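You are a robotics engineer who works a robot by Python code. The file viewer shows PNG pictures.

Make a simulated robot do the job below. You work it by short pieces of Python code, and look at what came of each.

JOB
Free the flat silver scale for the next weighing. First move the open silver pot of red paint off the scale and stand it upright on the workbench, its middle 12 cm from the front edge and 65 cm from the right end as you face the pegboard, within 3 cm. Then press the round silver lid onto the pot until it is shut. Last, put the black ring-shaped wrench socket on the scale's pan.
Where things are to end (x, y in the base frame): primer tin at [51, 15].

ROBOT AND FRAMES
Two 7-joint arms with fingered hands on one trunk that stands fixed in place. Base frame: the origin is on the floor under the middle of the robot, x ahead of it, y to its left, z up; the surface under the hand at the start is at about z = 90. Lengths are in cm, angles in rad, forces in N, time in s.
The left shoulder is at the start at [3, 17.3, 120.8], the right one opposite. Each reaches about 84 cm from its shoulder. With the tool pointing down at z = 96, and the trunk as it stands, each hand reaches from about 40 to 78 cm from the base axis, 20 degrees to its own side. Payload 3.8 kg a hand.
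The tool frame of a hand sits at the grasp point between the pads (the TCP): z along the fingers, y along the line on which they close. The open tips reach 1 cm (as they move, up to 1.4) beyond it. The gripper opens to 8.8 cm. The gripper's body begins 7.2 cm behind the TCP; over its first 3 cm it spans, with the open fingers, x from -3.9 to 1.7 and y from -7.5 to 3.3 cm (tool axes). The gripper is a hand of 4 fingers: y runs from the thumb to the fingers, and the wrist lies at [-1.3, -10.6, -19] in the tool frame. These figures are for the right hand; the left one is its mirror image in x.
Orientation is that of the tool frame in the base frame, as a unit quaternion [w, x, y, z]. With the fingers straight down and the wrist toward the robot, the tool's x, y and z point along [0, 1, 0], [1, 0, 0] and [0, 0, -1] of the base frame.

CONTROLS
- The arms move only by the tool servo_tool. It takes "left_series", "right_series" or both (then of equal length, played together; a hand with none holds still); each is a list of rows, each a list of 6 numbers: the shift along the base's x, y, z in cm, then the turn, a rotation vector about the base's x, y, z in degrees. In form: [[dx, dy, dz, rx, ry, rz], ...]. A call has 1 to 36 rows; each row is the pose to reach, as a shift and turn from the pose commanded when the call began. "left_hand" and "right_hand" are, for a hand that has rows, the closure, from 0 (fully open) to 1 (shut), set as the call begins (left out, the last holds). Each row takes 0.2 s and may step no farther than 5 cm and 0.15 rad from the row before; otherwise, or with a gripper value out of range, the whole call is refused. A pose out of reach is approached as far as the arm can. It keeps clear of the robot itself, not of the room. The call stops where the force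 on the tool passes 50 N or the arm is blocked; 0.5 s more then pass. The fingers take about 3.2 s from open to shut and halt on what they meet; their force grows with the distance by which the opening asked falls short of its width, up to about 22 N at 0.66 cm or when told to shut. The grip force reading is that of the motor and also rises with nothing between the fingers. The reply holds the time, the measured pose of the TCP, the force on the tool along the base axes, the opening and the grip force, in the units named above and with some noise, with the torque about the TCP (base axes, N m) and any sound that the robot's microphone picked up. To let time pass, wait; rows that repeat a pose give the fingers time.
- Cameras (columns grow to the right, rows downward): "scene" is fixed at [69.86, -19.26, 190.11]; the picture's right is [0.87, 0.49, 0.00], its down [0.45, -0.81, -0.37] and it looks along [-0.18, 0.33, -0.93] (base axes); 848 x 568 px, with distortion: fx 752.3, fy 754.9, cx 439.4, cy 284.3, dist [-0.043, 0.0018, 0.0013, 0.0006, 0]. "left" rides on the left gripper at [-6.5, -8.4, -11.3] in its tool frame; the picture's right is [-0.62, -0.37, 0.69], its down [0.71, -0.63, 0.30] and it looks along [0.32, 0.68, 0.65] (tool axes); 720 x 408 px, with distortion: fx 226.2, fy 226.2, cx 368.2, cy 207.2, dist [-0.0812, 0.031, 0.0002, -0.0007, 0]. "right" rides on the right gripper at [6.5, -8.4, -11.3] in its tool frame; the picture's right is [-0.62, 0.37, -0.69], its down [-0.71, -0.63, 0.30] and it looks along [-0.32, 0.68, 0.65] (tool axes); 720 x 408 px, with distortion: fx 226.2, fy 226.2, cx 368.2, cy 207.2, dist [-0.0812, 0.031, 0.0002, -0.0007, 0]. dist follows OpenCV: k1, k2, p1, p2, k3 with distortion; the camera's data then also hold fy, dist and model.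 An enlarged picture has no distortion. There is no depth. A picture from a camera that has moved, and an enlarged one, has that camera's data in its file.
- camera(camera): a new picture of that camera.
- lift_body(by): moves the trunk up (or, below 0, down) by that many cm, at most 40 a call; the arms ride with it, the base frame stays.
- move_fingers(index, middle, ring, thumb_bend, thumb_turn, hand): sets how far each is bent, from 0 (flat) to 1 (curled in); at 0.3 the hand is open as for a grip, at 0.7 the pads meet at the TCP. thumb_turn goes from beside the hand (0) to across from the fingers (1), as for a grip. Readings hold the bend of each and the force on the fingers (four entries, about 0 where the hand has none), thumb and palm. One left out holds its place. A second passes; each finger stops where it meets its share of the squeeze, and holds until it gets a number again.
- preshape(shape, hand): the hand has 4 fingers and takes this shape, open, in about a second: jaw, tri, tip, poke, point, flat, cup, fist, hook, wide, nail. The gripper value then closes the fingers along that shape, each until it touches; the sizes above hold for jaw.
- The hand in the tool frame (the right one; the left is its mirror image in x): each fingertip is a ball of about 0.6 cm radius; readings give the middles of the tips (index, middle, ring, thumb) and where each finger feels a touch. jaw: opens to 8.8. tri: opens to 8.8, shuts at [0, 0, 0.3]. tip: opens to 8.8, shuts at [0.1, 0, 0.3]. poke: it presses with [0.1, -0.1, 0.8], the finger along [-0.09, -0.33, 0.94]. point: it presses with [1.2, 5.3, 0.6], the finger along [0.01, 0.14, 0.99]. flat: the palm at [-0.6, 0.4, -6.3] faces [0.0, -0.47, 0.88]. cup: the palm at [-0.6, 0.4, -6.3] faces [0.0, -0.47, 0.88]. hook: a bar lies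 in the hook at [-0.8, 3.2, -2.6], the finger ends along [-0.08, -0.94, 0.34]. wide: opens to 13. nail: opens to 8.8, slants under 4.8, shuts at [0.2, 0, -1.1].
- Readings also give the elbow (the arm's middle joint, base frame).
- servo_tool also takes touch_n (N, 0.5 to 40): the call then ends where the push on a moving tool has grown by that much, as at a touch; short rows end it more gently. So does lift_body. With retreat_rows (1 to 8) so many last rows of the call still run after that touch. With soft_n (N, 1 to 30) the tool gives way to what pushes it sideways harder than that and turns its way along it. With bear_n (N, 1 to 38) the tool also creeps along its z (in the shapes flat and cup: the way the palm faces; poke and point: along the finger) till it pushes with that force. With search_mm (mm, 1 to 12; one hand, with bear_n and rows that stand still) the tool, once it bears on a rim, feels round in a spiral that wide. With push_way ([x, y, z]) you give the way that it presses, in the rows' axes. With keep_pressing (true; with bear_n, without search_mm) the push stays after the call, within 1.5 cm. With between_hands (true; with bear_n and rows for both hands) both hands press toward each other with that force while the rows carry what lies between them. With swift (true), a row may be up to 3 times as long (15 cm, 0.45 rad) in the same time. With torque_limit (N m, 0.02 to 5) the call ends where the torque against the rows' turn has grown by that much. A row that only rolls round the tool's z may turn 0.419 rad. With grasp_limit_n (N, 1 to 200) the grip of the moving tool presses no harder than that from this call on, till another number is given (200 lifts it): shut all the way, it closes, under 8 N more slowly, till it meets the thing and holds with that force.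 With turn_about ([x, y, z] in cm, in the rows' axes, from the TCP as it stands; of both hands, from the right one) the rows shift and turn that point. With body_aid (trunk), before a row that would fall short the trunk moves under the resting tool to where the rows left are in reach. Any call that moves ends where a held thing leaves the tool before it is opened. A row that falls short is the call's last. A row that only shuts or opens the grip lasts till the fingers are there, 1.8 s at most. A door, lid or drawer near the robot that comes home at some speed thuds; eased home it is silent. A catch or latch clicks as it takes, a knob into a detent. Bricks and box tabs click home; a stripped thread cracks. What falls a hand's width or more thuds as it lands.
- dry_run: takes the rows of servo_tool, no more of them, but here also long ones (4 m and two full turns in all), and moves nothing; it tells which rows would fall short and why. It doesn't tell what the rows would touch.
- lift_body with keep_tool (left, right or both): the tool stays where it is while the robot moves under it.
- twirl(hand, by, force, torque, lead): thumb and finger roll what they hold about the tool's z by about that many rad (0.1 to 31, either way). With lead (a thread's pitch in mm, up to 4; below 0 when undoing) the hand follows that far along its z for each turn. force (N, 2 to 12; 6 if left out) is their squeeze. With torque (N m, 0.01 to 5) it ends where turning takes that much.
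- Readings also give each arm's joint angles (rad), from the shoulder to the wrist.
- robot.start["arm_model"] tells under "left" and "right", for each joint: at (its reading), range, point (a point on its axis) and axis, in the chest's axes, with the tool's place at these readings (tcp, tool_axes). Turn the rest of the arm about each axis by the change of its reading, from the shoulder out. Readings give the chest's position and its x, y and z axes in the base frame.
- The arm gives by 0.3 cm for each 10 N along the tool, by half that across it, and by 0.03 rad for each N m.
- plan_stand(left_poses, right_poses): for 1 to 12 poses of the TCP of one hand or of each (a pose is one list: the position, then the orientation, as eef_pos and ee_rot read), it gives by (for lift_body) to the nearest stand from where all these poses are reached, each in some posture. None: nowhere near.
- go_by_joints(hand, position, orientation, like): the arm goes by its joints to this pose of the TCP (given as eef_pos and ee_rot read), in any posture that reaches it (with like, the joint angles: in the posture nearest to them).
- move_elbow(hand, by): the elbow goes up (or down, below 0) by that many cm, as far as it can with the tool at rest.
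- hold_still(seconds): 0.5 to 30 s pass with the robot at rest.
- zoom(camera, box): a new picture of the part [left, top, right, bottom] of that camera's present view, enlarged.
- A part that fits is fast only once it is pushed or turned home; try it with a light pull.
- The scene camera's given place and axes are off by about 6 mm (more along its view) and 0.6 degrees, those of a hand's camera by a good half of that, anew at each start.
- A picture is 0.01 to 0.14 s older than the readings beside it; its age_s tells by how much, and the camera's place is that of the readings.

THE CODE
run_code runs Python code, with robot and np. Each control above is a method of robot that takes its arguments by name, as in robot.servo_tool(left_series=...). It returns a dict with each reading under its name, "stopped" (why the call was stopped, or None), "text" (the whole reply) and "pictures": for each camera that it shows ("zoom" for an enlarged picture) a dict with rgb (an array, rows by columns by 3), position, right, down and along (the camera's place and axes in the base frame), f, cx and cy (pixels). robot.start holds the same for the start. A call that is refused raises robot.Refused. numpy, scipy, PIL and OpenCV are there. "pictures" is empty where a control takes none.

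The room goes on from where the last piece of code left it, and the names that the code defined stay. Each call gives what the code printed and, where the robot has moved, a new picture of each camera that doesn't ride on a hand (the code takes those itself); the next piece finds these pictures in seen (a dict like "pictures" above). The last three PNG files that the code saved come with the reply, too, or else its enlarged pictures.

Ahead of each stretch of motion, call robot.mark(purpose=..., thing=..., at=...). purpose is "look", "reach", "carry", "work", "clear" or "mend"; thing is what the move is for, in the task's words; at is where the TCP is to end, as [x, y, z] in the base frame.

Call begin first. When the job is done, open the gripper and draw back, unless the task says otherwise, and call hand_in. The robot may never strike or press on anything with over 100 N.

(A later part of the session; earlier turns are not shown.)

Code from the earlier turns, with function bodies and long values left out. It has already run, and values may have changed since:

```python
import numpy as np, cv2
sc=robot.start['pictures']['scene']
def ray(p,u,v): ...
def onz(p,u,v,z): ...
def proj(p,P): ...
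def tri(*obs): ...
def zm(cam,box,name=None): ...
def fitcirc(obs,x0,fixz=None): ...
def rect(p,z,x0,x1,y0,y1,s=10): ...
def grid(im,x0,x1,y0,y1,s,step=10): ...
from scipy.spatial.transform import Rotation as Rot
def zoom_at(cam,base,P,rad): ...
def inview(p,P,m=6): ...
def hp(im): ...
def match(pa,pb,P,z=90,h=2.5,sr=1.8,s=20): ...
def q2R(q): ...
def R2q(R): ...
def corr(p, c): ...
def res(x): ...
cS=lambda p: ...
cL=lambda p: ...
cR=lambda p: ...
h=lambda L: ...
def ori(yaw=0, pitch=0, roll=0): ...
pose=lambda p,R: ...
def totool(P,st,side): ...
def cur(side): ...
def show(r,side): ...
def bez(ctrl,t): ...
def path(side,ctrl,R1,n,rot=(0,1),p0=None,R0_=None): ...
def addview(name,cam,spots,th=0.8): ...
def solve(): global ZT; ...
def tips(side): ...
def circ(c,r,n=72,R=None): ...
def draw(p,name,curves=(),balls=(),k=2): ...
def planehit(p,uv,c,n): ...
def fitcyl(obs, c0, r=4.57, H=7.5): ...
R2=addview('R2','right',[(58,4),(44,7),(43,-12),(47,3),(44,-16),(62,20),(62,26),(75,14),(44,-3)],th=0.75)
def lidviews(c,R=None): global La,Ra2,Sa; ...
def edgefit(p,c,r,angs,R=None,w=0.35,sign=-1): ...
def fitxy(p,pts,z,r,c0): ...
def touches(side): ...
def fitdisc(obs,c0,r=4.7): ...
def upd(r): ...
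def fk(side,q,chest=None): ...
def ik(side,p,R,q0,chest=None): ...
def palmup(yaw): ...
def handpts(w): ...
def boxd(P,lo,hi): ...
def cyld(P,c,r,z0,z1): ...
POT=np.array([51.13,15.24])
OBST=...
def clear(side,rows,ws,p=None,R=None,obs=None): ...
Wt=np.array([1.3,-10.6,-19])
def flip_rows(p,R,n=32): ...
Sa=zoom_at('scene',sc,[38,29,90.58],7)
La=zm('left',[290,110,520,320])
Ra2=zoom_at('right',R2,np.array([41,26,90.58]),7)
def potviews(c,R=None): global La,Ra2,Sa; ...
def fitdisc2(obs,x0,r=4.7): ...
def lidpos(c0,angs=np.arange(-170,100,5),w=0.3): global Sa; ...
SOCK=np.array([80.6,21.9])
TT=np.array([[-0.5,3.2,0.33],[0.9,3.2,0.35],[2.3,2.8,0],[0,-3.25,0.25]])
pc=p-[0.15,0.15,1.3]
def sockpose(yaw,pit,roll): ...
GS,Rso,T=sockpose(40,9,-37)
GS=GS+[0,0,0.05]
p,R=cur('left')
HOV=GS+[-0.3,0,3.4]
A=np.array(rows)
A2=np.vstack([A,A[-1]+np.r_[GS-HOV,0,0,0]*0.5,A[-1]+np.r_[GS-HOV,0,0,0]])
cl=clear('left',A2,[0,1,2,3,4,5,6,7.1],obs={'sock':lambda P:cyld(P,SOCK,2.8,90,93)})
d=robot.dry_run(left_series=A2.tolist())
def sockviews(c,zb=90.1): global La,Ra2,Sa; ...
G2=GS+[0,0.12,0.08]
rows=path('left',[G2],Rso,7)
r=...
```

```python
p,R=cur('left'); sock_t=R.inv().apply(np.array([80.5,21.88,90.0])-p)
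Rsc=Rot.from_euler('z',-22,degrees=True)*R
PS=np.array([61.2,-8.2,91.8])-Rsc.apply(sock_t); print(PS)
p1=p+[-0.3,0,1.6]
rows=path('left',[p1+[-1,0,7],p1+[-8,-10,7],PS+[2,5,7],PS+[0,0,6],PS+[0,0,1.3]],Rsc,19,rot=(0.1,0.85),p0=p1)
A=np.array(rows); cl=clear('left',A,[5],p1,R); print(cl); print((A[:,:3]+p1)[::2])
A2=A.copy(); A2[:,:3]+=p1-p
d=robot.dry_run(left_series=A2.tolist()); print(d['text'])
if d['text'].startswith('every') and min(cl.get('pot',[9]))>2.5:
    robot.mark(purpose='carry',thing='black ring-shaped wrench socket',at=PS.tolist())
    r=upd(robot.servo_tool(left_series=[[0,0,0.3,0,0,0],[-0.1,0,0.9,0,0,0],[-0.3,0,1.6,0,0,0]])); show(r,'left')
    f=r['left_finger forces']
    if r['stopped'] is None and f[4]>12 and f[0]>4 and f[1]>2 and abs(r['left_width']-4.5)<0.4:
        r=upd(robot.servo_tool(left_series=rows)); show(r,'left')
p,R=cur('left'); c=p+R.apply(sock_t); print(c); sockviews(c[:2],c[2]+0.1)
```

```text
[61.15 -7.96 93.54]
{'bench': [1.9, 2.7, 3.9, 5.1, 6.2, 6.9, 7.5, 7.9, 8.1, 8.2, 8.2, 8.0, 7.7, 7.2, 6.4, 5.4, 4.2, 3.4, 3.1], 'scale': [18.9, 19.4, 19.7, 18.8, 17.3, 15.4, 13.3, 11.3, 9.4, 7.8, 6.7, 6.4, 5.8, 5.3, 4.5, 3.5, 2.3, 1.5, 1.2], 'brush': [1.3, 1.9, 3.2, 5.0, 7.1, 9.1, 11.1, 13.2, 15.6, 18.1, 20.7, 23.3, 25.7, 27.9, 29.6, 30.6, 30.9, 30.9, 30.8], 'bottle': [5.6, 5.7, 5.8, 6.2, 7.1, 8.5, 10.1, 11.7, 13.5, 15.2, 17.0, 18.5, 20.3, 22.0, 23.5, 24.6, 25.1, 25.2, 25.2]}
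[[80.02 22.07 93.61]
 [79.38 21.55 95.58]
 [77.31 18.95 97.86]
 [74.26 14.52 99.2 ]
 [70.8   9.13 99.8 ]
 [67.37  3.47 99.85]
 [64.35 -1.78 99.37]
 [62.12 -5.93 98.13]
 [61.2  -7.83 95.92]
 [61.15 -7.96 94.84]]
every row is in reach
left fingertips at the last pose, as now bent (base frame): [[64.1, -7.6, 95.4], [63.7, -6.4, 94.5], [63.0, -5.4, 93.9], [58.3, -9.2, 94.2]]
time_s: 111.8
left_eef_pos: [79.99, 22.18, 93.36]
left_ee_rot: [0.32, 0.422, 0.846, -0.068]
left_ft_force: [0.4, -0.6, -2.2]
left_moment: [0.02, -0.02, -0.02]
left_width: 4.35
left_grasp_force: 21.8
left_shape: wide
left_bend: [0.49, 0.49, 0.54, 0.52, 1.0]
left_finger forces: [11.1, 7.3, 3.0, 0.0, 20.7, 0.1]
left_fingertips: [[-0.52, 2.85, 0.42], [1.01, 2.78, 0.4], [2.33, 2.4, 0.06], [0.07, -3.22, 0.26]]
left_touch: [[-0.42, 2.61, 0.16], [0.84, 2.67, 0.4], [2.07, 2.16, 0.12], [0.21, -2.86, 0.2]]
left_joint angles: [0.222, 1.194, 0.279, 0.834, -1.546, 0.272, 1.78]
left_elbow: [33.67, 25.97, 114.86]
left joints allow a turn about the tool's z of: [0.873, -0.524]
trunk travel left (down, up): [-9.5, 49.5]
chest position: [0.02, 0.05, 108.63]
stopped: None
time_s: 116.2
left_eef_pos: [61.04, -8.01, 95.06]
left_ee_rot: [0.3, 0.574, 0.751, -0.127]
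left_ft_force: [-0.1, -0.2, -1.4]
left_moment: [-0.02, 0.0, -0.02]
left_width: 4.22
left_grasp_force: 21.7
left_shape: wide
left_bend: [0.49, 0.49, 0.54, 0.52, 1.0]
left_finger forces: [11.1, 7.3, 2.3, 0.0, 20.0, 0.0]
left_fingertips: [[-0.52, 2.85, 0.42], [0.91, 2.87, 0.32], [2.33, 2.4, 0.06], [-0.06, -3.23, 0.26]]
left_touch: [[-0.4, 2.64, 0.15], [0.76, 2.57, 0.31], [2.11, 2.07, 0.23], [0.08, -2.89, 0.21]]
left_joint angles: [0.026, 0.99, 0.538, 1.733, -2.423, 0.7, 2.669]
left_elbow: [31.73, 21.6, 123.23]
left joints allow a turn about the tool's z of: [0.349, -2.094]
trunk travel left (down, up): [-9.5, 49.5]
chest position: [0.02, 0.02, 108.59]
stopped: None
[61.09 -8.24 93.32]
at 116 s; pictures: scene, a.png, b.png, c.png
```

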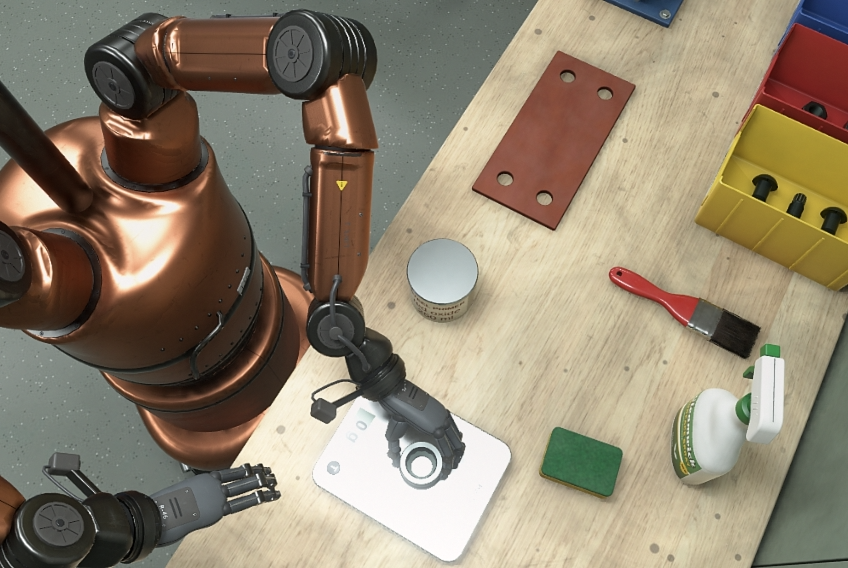

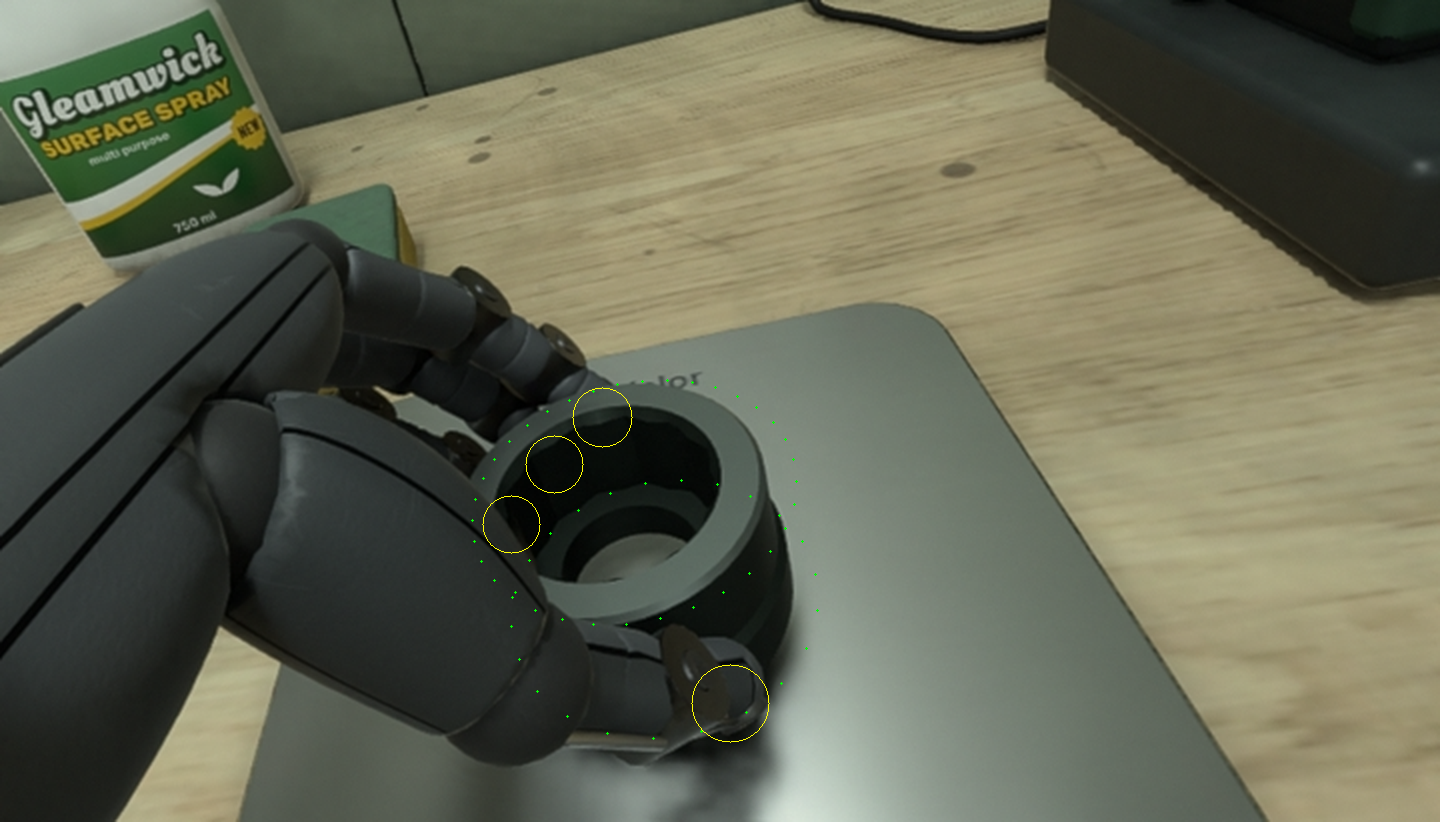

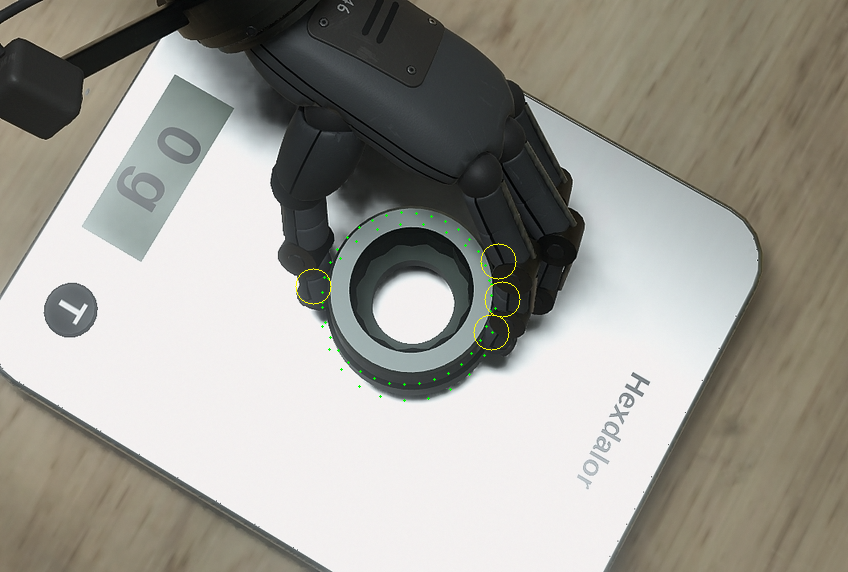

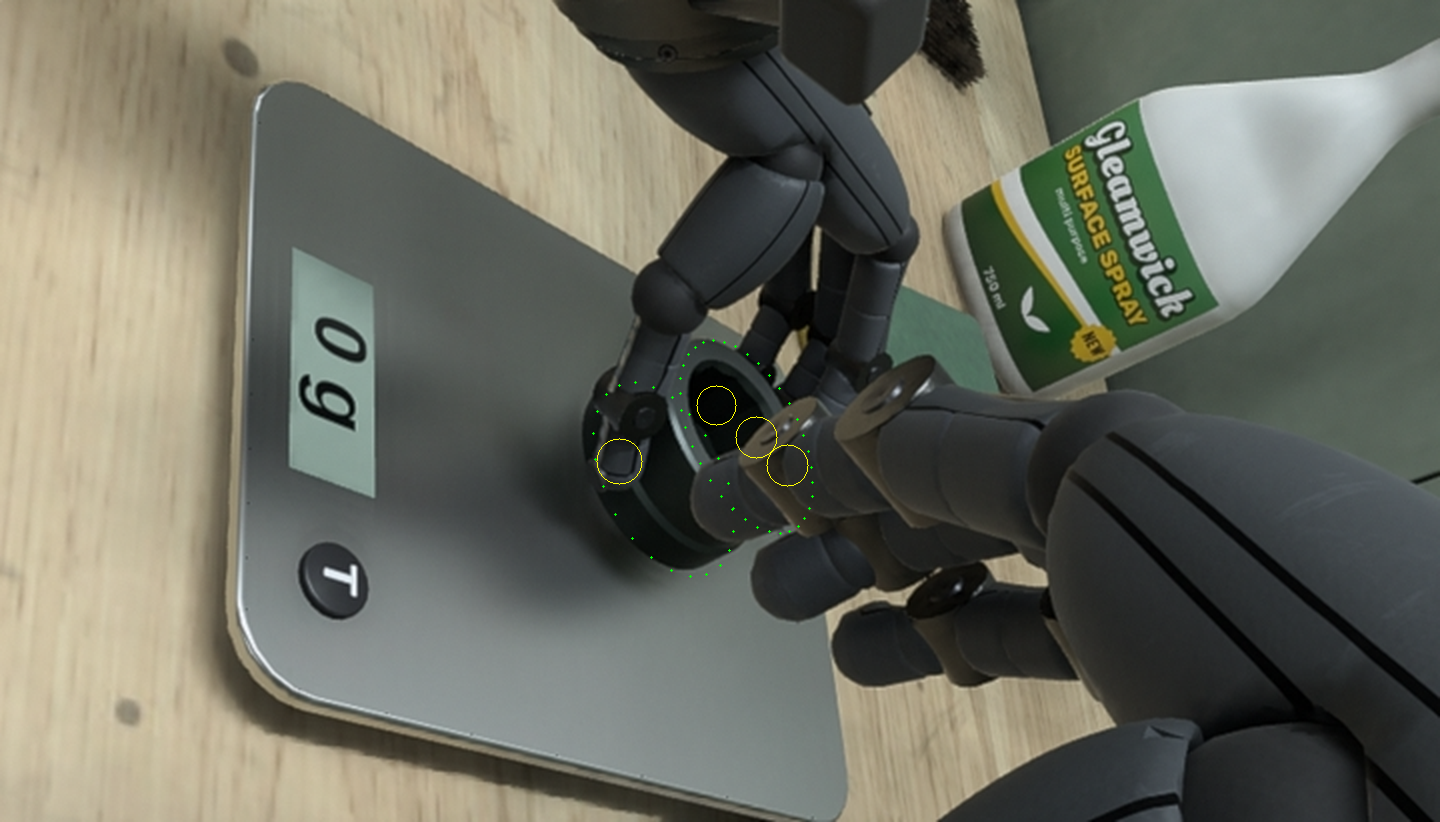

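```python
r=upd(robot.servo_tool(left_series=[[0,0,-z,0,0,0] for z in (0.35,0.7,1.0,1.2,1.4,1.55,1.7,1.85,2.0,2.15)],touch_n=3)); show(r,'left')
p,R=cur('left'); END=np.array([54,2,107.])
rows=path('left',[p+[0,0,7],p+[-1,1,10],END],None,10)
d=robot.dry_run(left_series=rows); print(d['text']); print(clear('left',np.array(rows),[8],obs={'sock':lambda P:cyld(P,c[:2],2.85,91.8,94.7)}))
if r['stopped'] and p[2]<93.95 and d['text'].startswith('every'):
    robot.mark(purpose='clear',thing='black ring-shaped wrench socket',at=END.tolist())
    r=upd(robot.servo_tool(left_series=[[0,0,0,0,0,0]],left_hand=0.4)); show(r,'left')
    if r['left_width']>7:
        r=upd(robot.servo_tool(left_series=rows,left_hand=0.32)); show(r,'left')
draw(cS(zm('scene',[300,360,530,568])),'a',k=1)
print(lidpos(POT)); draw(cS(Sa),'b',k=1)
draw(cR(zm('right',[300,5,390,100])),'c')
```

```text
time_s: 118.1
left_eef_pos: [61.11, -8.0, 93.54]
left_ee_rot: [0.299, 0.573, 0.752, -0.126]
left_ft_force: [-0.3, 0.0, -0.6]
left_moment: [0.02, 0.04, 0.03]
left_width: 4.31
left_grasp_force: 22.2
left_shape: wide
left_bend: [0.49, 0.5, 0.54, 0.52, 1.0]
left_finger forces: [11.7, 7.3, 2.4, 0.0, 20.5, 0.0]
left_fingertips: [[-0.52, 2.85, 0.42], [0.91, 2.87, 0.32], [2.33, 2.4, 0.06], [-0.06, -3.23, 0.26]]
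left_touch: [[-0.45, 2.64, 0.15], [0.81, 2.54, 0.35], [2.12, 2.09, 0.26], [0.08, -2.84, 0.21]]
left_joint angles: [0.077, 1.042, 0.592, 1.731, -2.459, 0.738, 2.641]
left_elbow: [32.42, 22.18, 121.77]
left joints allow a turn about the tool's z of: [0.349, -2.094]
trunk travel left (down, up): [-9.4, 49.6]
chest position: [0.04, -0.07, 108.72]
stopped in row 7 (left hand): the force on the tool changed by as much as was asked; the commanded pose now lies on the row's line, as far along as the tool got
stopped: stopped in row 7 (left hand): the force on the tool changed by as much as was asked; the commanded pose now lies on the row's line, as far along as the tool got
every row is in reach
left fingertips at the last pose, as now bent (base frame): [[56.9, 2.3, 107.5], [56.6, 3.5, 106.7], [55.9, 4.6, 106.0], [51.1, 0.9, 106.3]]
{'bench': [2.4, 3.8, 6.0, 8.7, 11.1, 12.8, 14.0, 14.7, 15.2, 15.4], 'scale': [0.5, 1.9, 4.1, 6.8, 9.2, 10.9, 12.1, 12.8, 13.3, 13.5], 'sock': [0.9, 0.9, 2.0, 4.5, 7.2, 9.6, 11.5, 13.2, 14.3, 14.7]}
time_s: 119.2
left_eef_pos: [61.06, -8.03, 93.51]
left_ee_rot: [0.3, 0.573, 0.752, -0.127]
left_ft_force: [0.4, 0.5, -0.4]
left_mean force: [0.35, -0.12, -0.43]
left_moment: [0.01, -0.01, -0.02]
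left_width: 7.78
left_grasp_force: 0.1
left_shape: wide
left_bend: [0.35, 0.34, 0.34, 0.35, 0.98]
left_finger forces: [0.0, 0.0, 0.0, 0.0, 0.1, 0.0]
left_fingertips: [[-0.49, 4.5, 0.2], [0.96, 4.55, 0.38], [2.37, 4.56, 0.18], [-0.07, -4.73, 0.15]]
left_joint angles: [0.077, 1.044, 0.593, 1.731, -2.464, 0.74, 2.644]
left_elbow: [32.42, 22.18, 121.77]
left joints allow a turn about the tool's z of: [0.349, -2.094]
trunk travel left (down, up): [-9.4, 49.6]
chest position: [0.03, -0.06, 108.72]
stopped: None
time_s: 121.6
left_eef_pos: [53.93, 2.13, 107.14]
left_ee_rot: [0.3, 0.573, 0.752, -0.127]
left_ft_force: [0.4, -0.6, 0.3]
left_moment: [-0.02, -0.01, 0.04]
left_width: 8.85
left_grasp_force: 0.0
left_shape: wide
left_bend: [0.3, 0.3, 0.3, 0.33, 0.97]
left_finger forces: [0.0, 0.0, 0.0, 0.1, 0.1, 0.0]
left_fingertips: [[-0.57, 4.96, 0.18], [0.93, 4.98, 0.34], [2.27, 5.07, 0.0], [0.02, -5.01, 0.05]]
left_joint angles: [0.271, 0.459, 0.682, 2.091, -2.192, 0.513, 2.564]
left_elbow: [19.79, 28.9, 134.34]
left joints allow a turn about the tool's z of: [6.283, -2.967]
trunk travel left (down, up): [-9.4, 49.6]
chest position: [0.11, -0.02, 108.72]
stopped: None
(array([51.09, 15.26]), np.float64(0.013))
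at 122 s; pictures: scene, a.png, b.png, c.png
```

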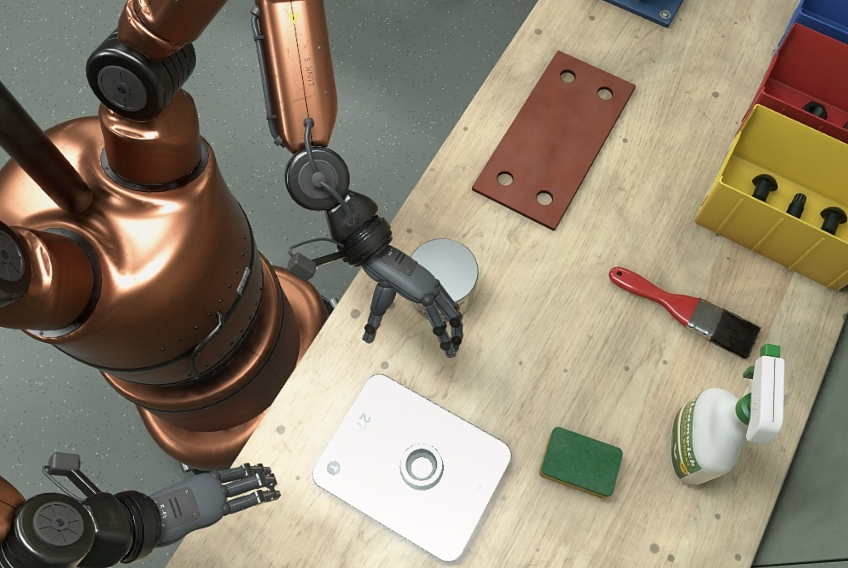

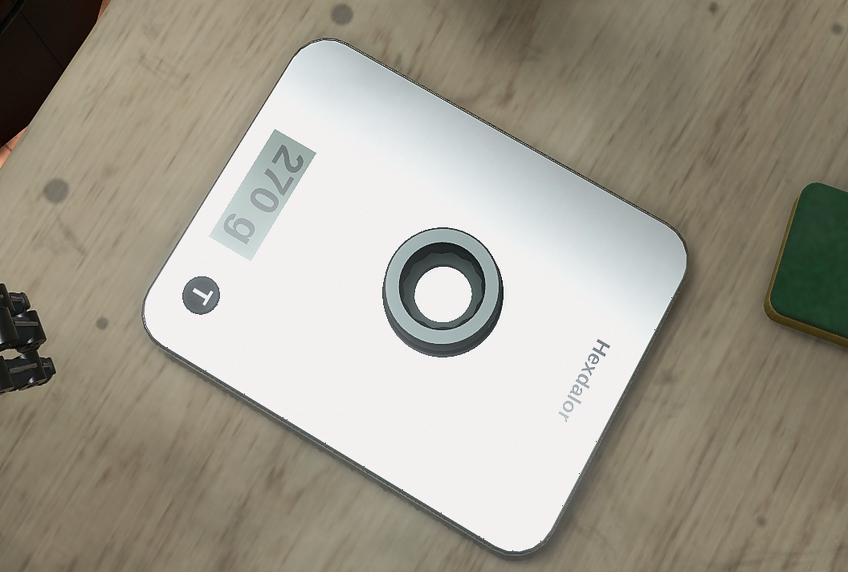

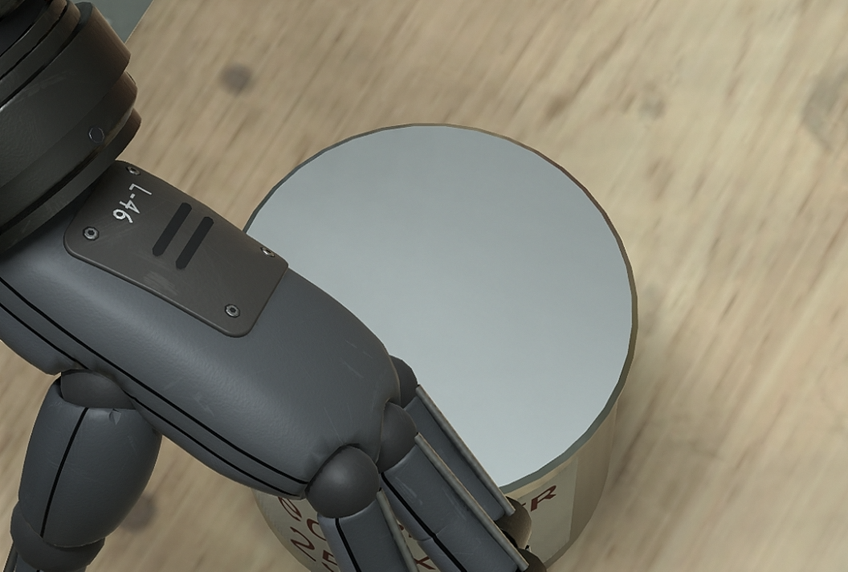

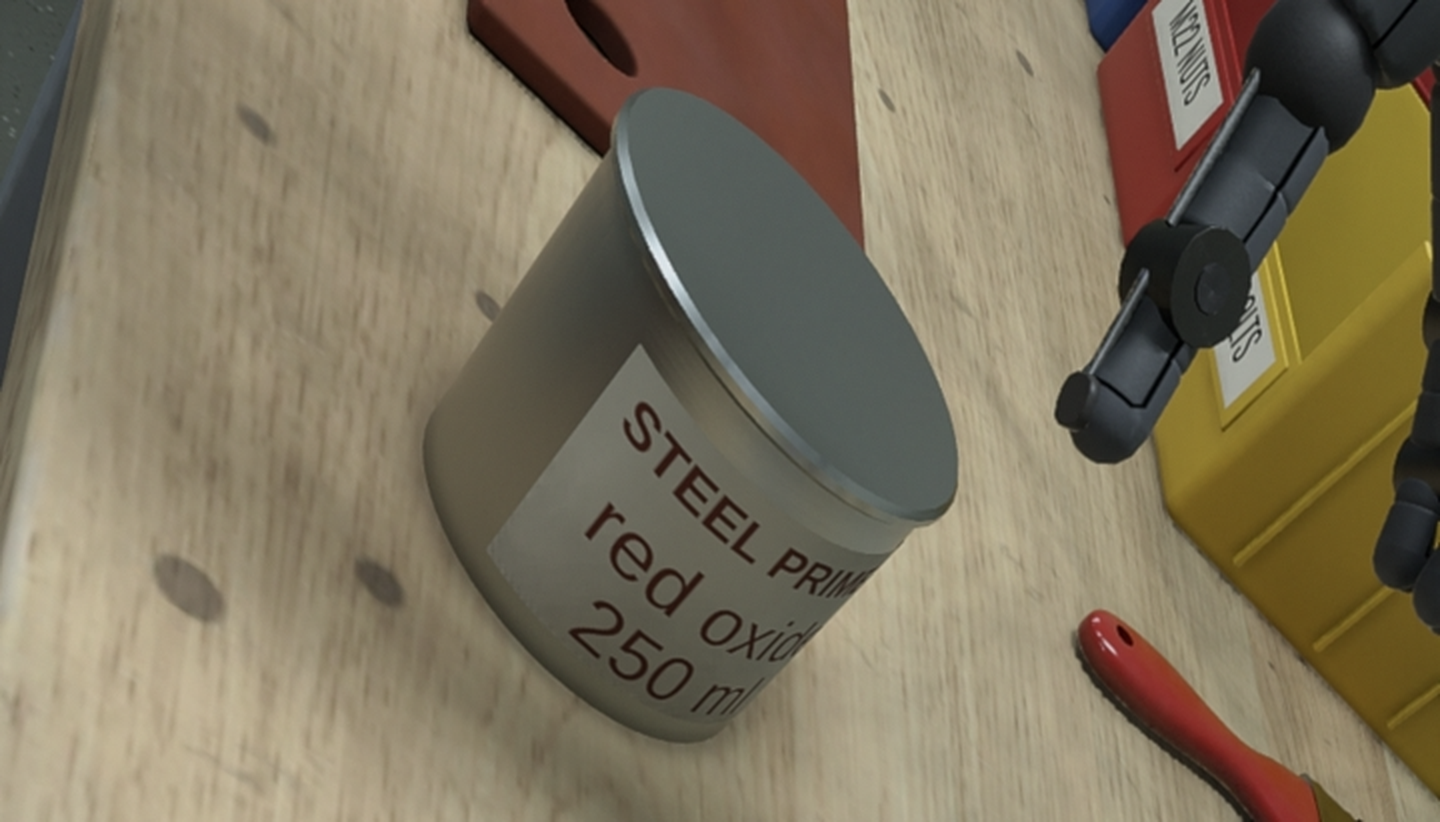

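Request:
hand_in()

```text
Handed in.
```

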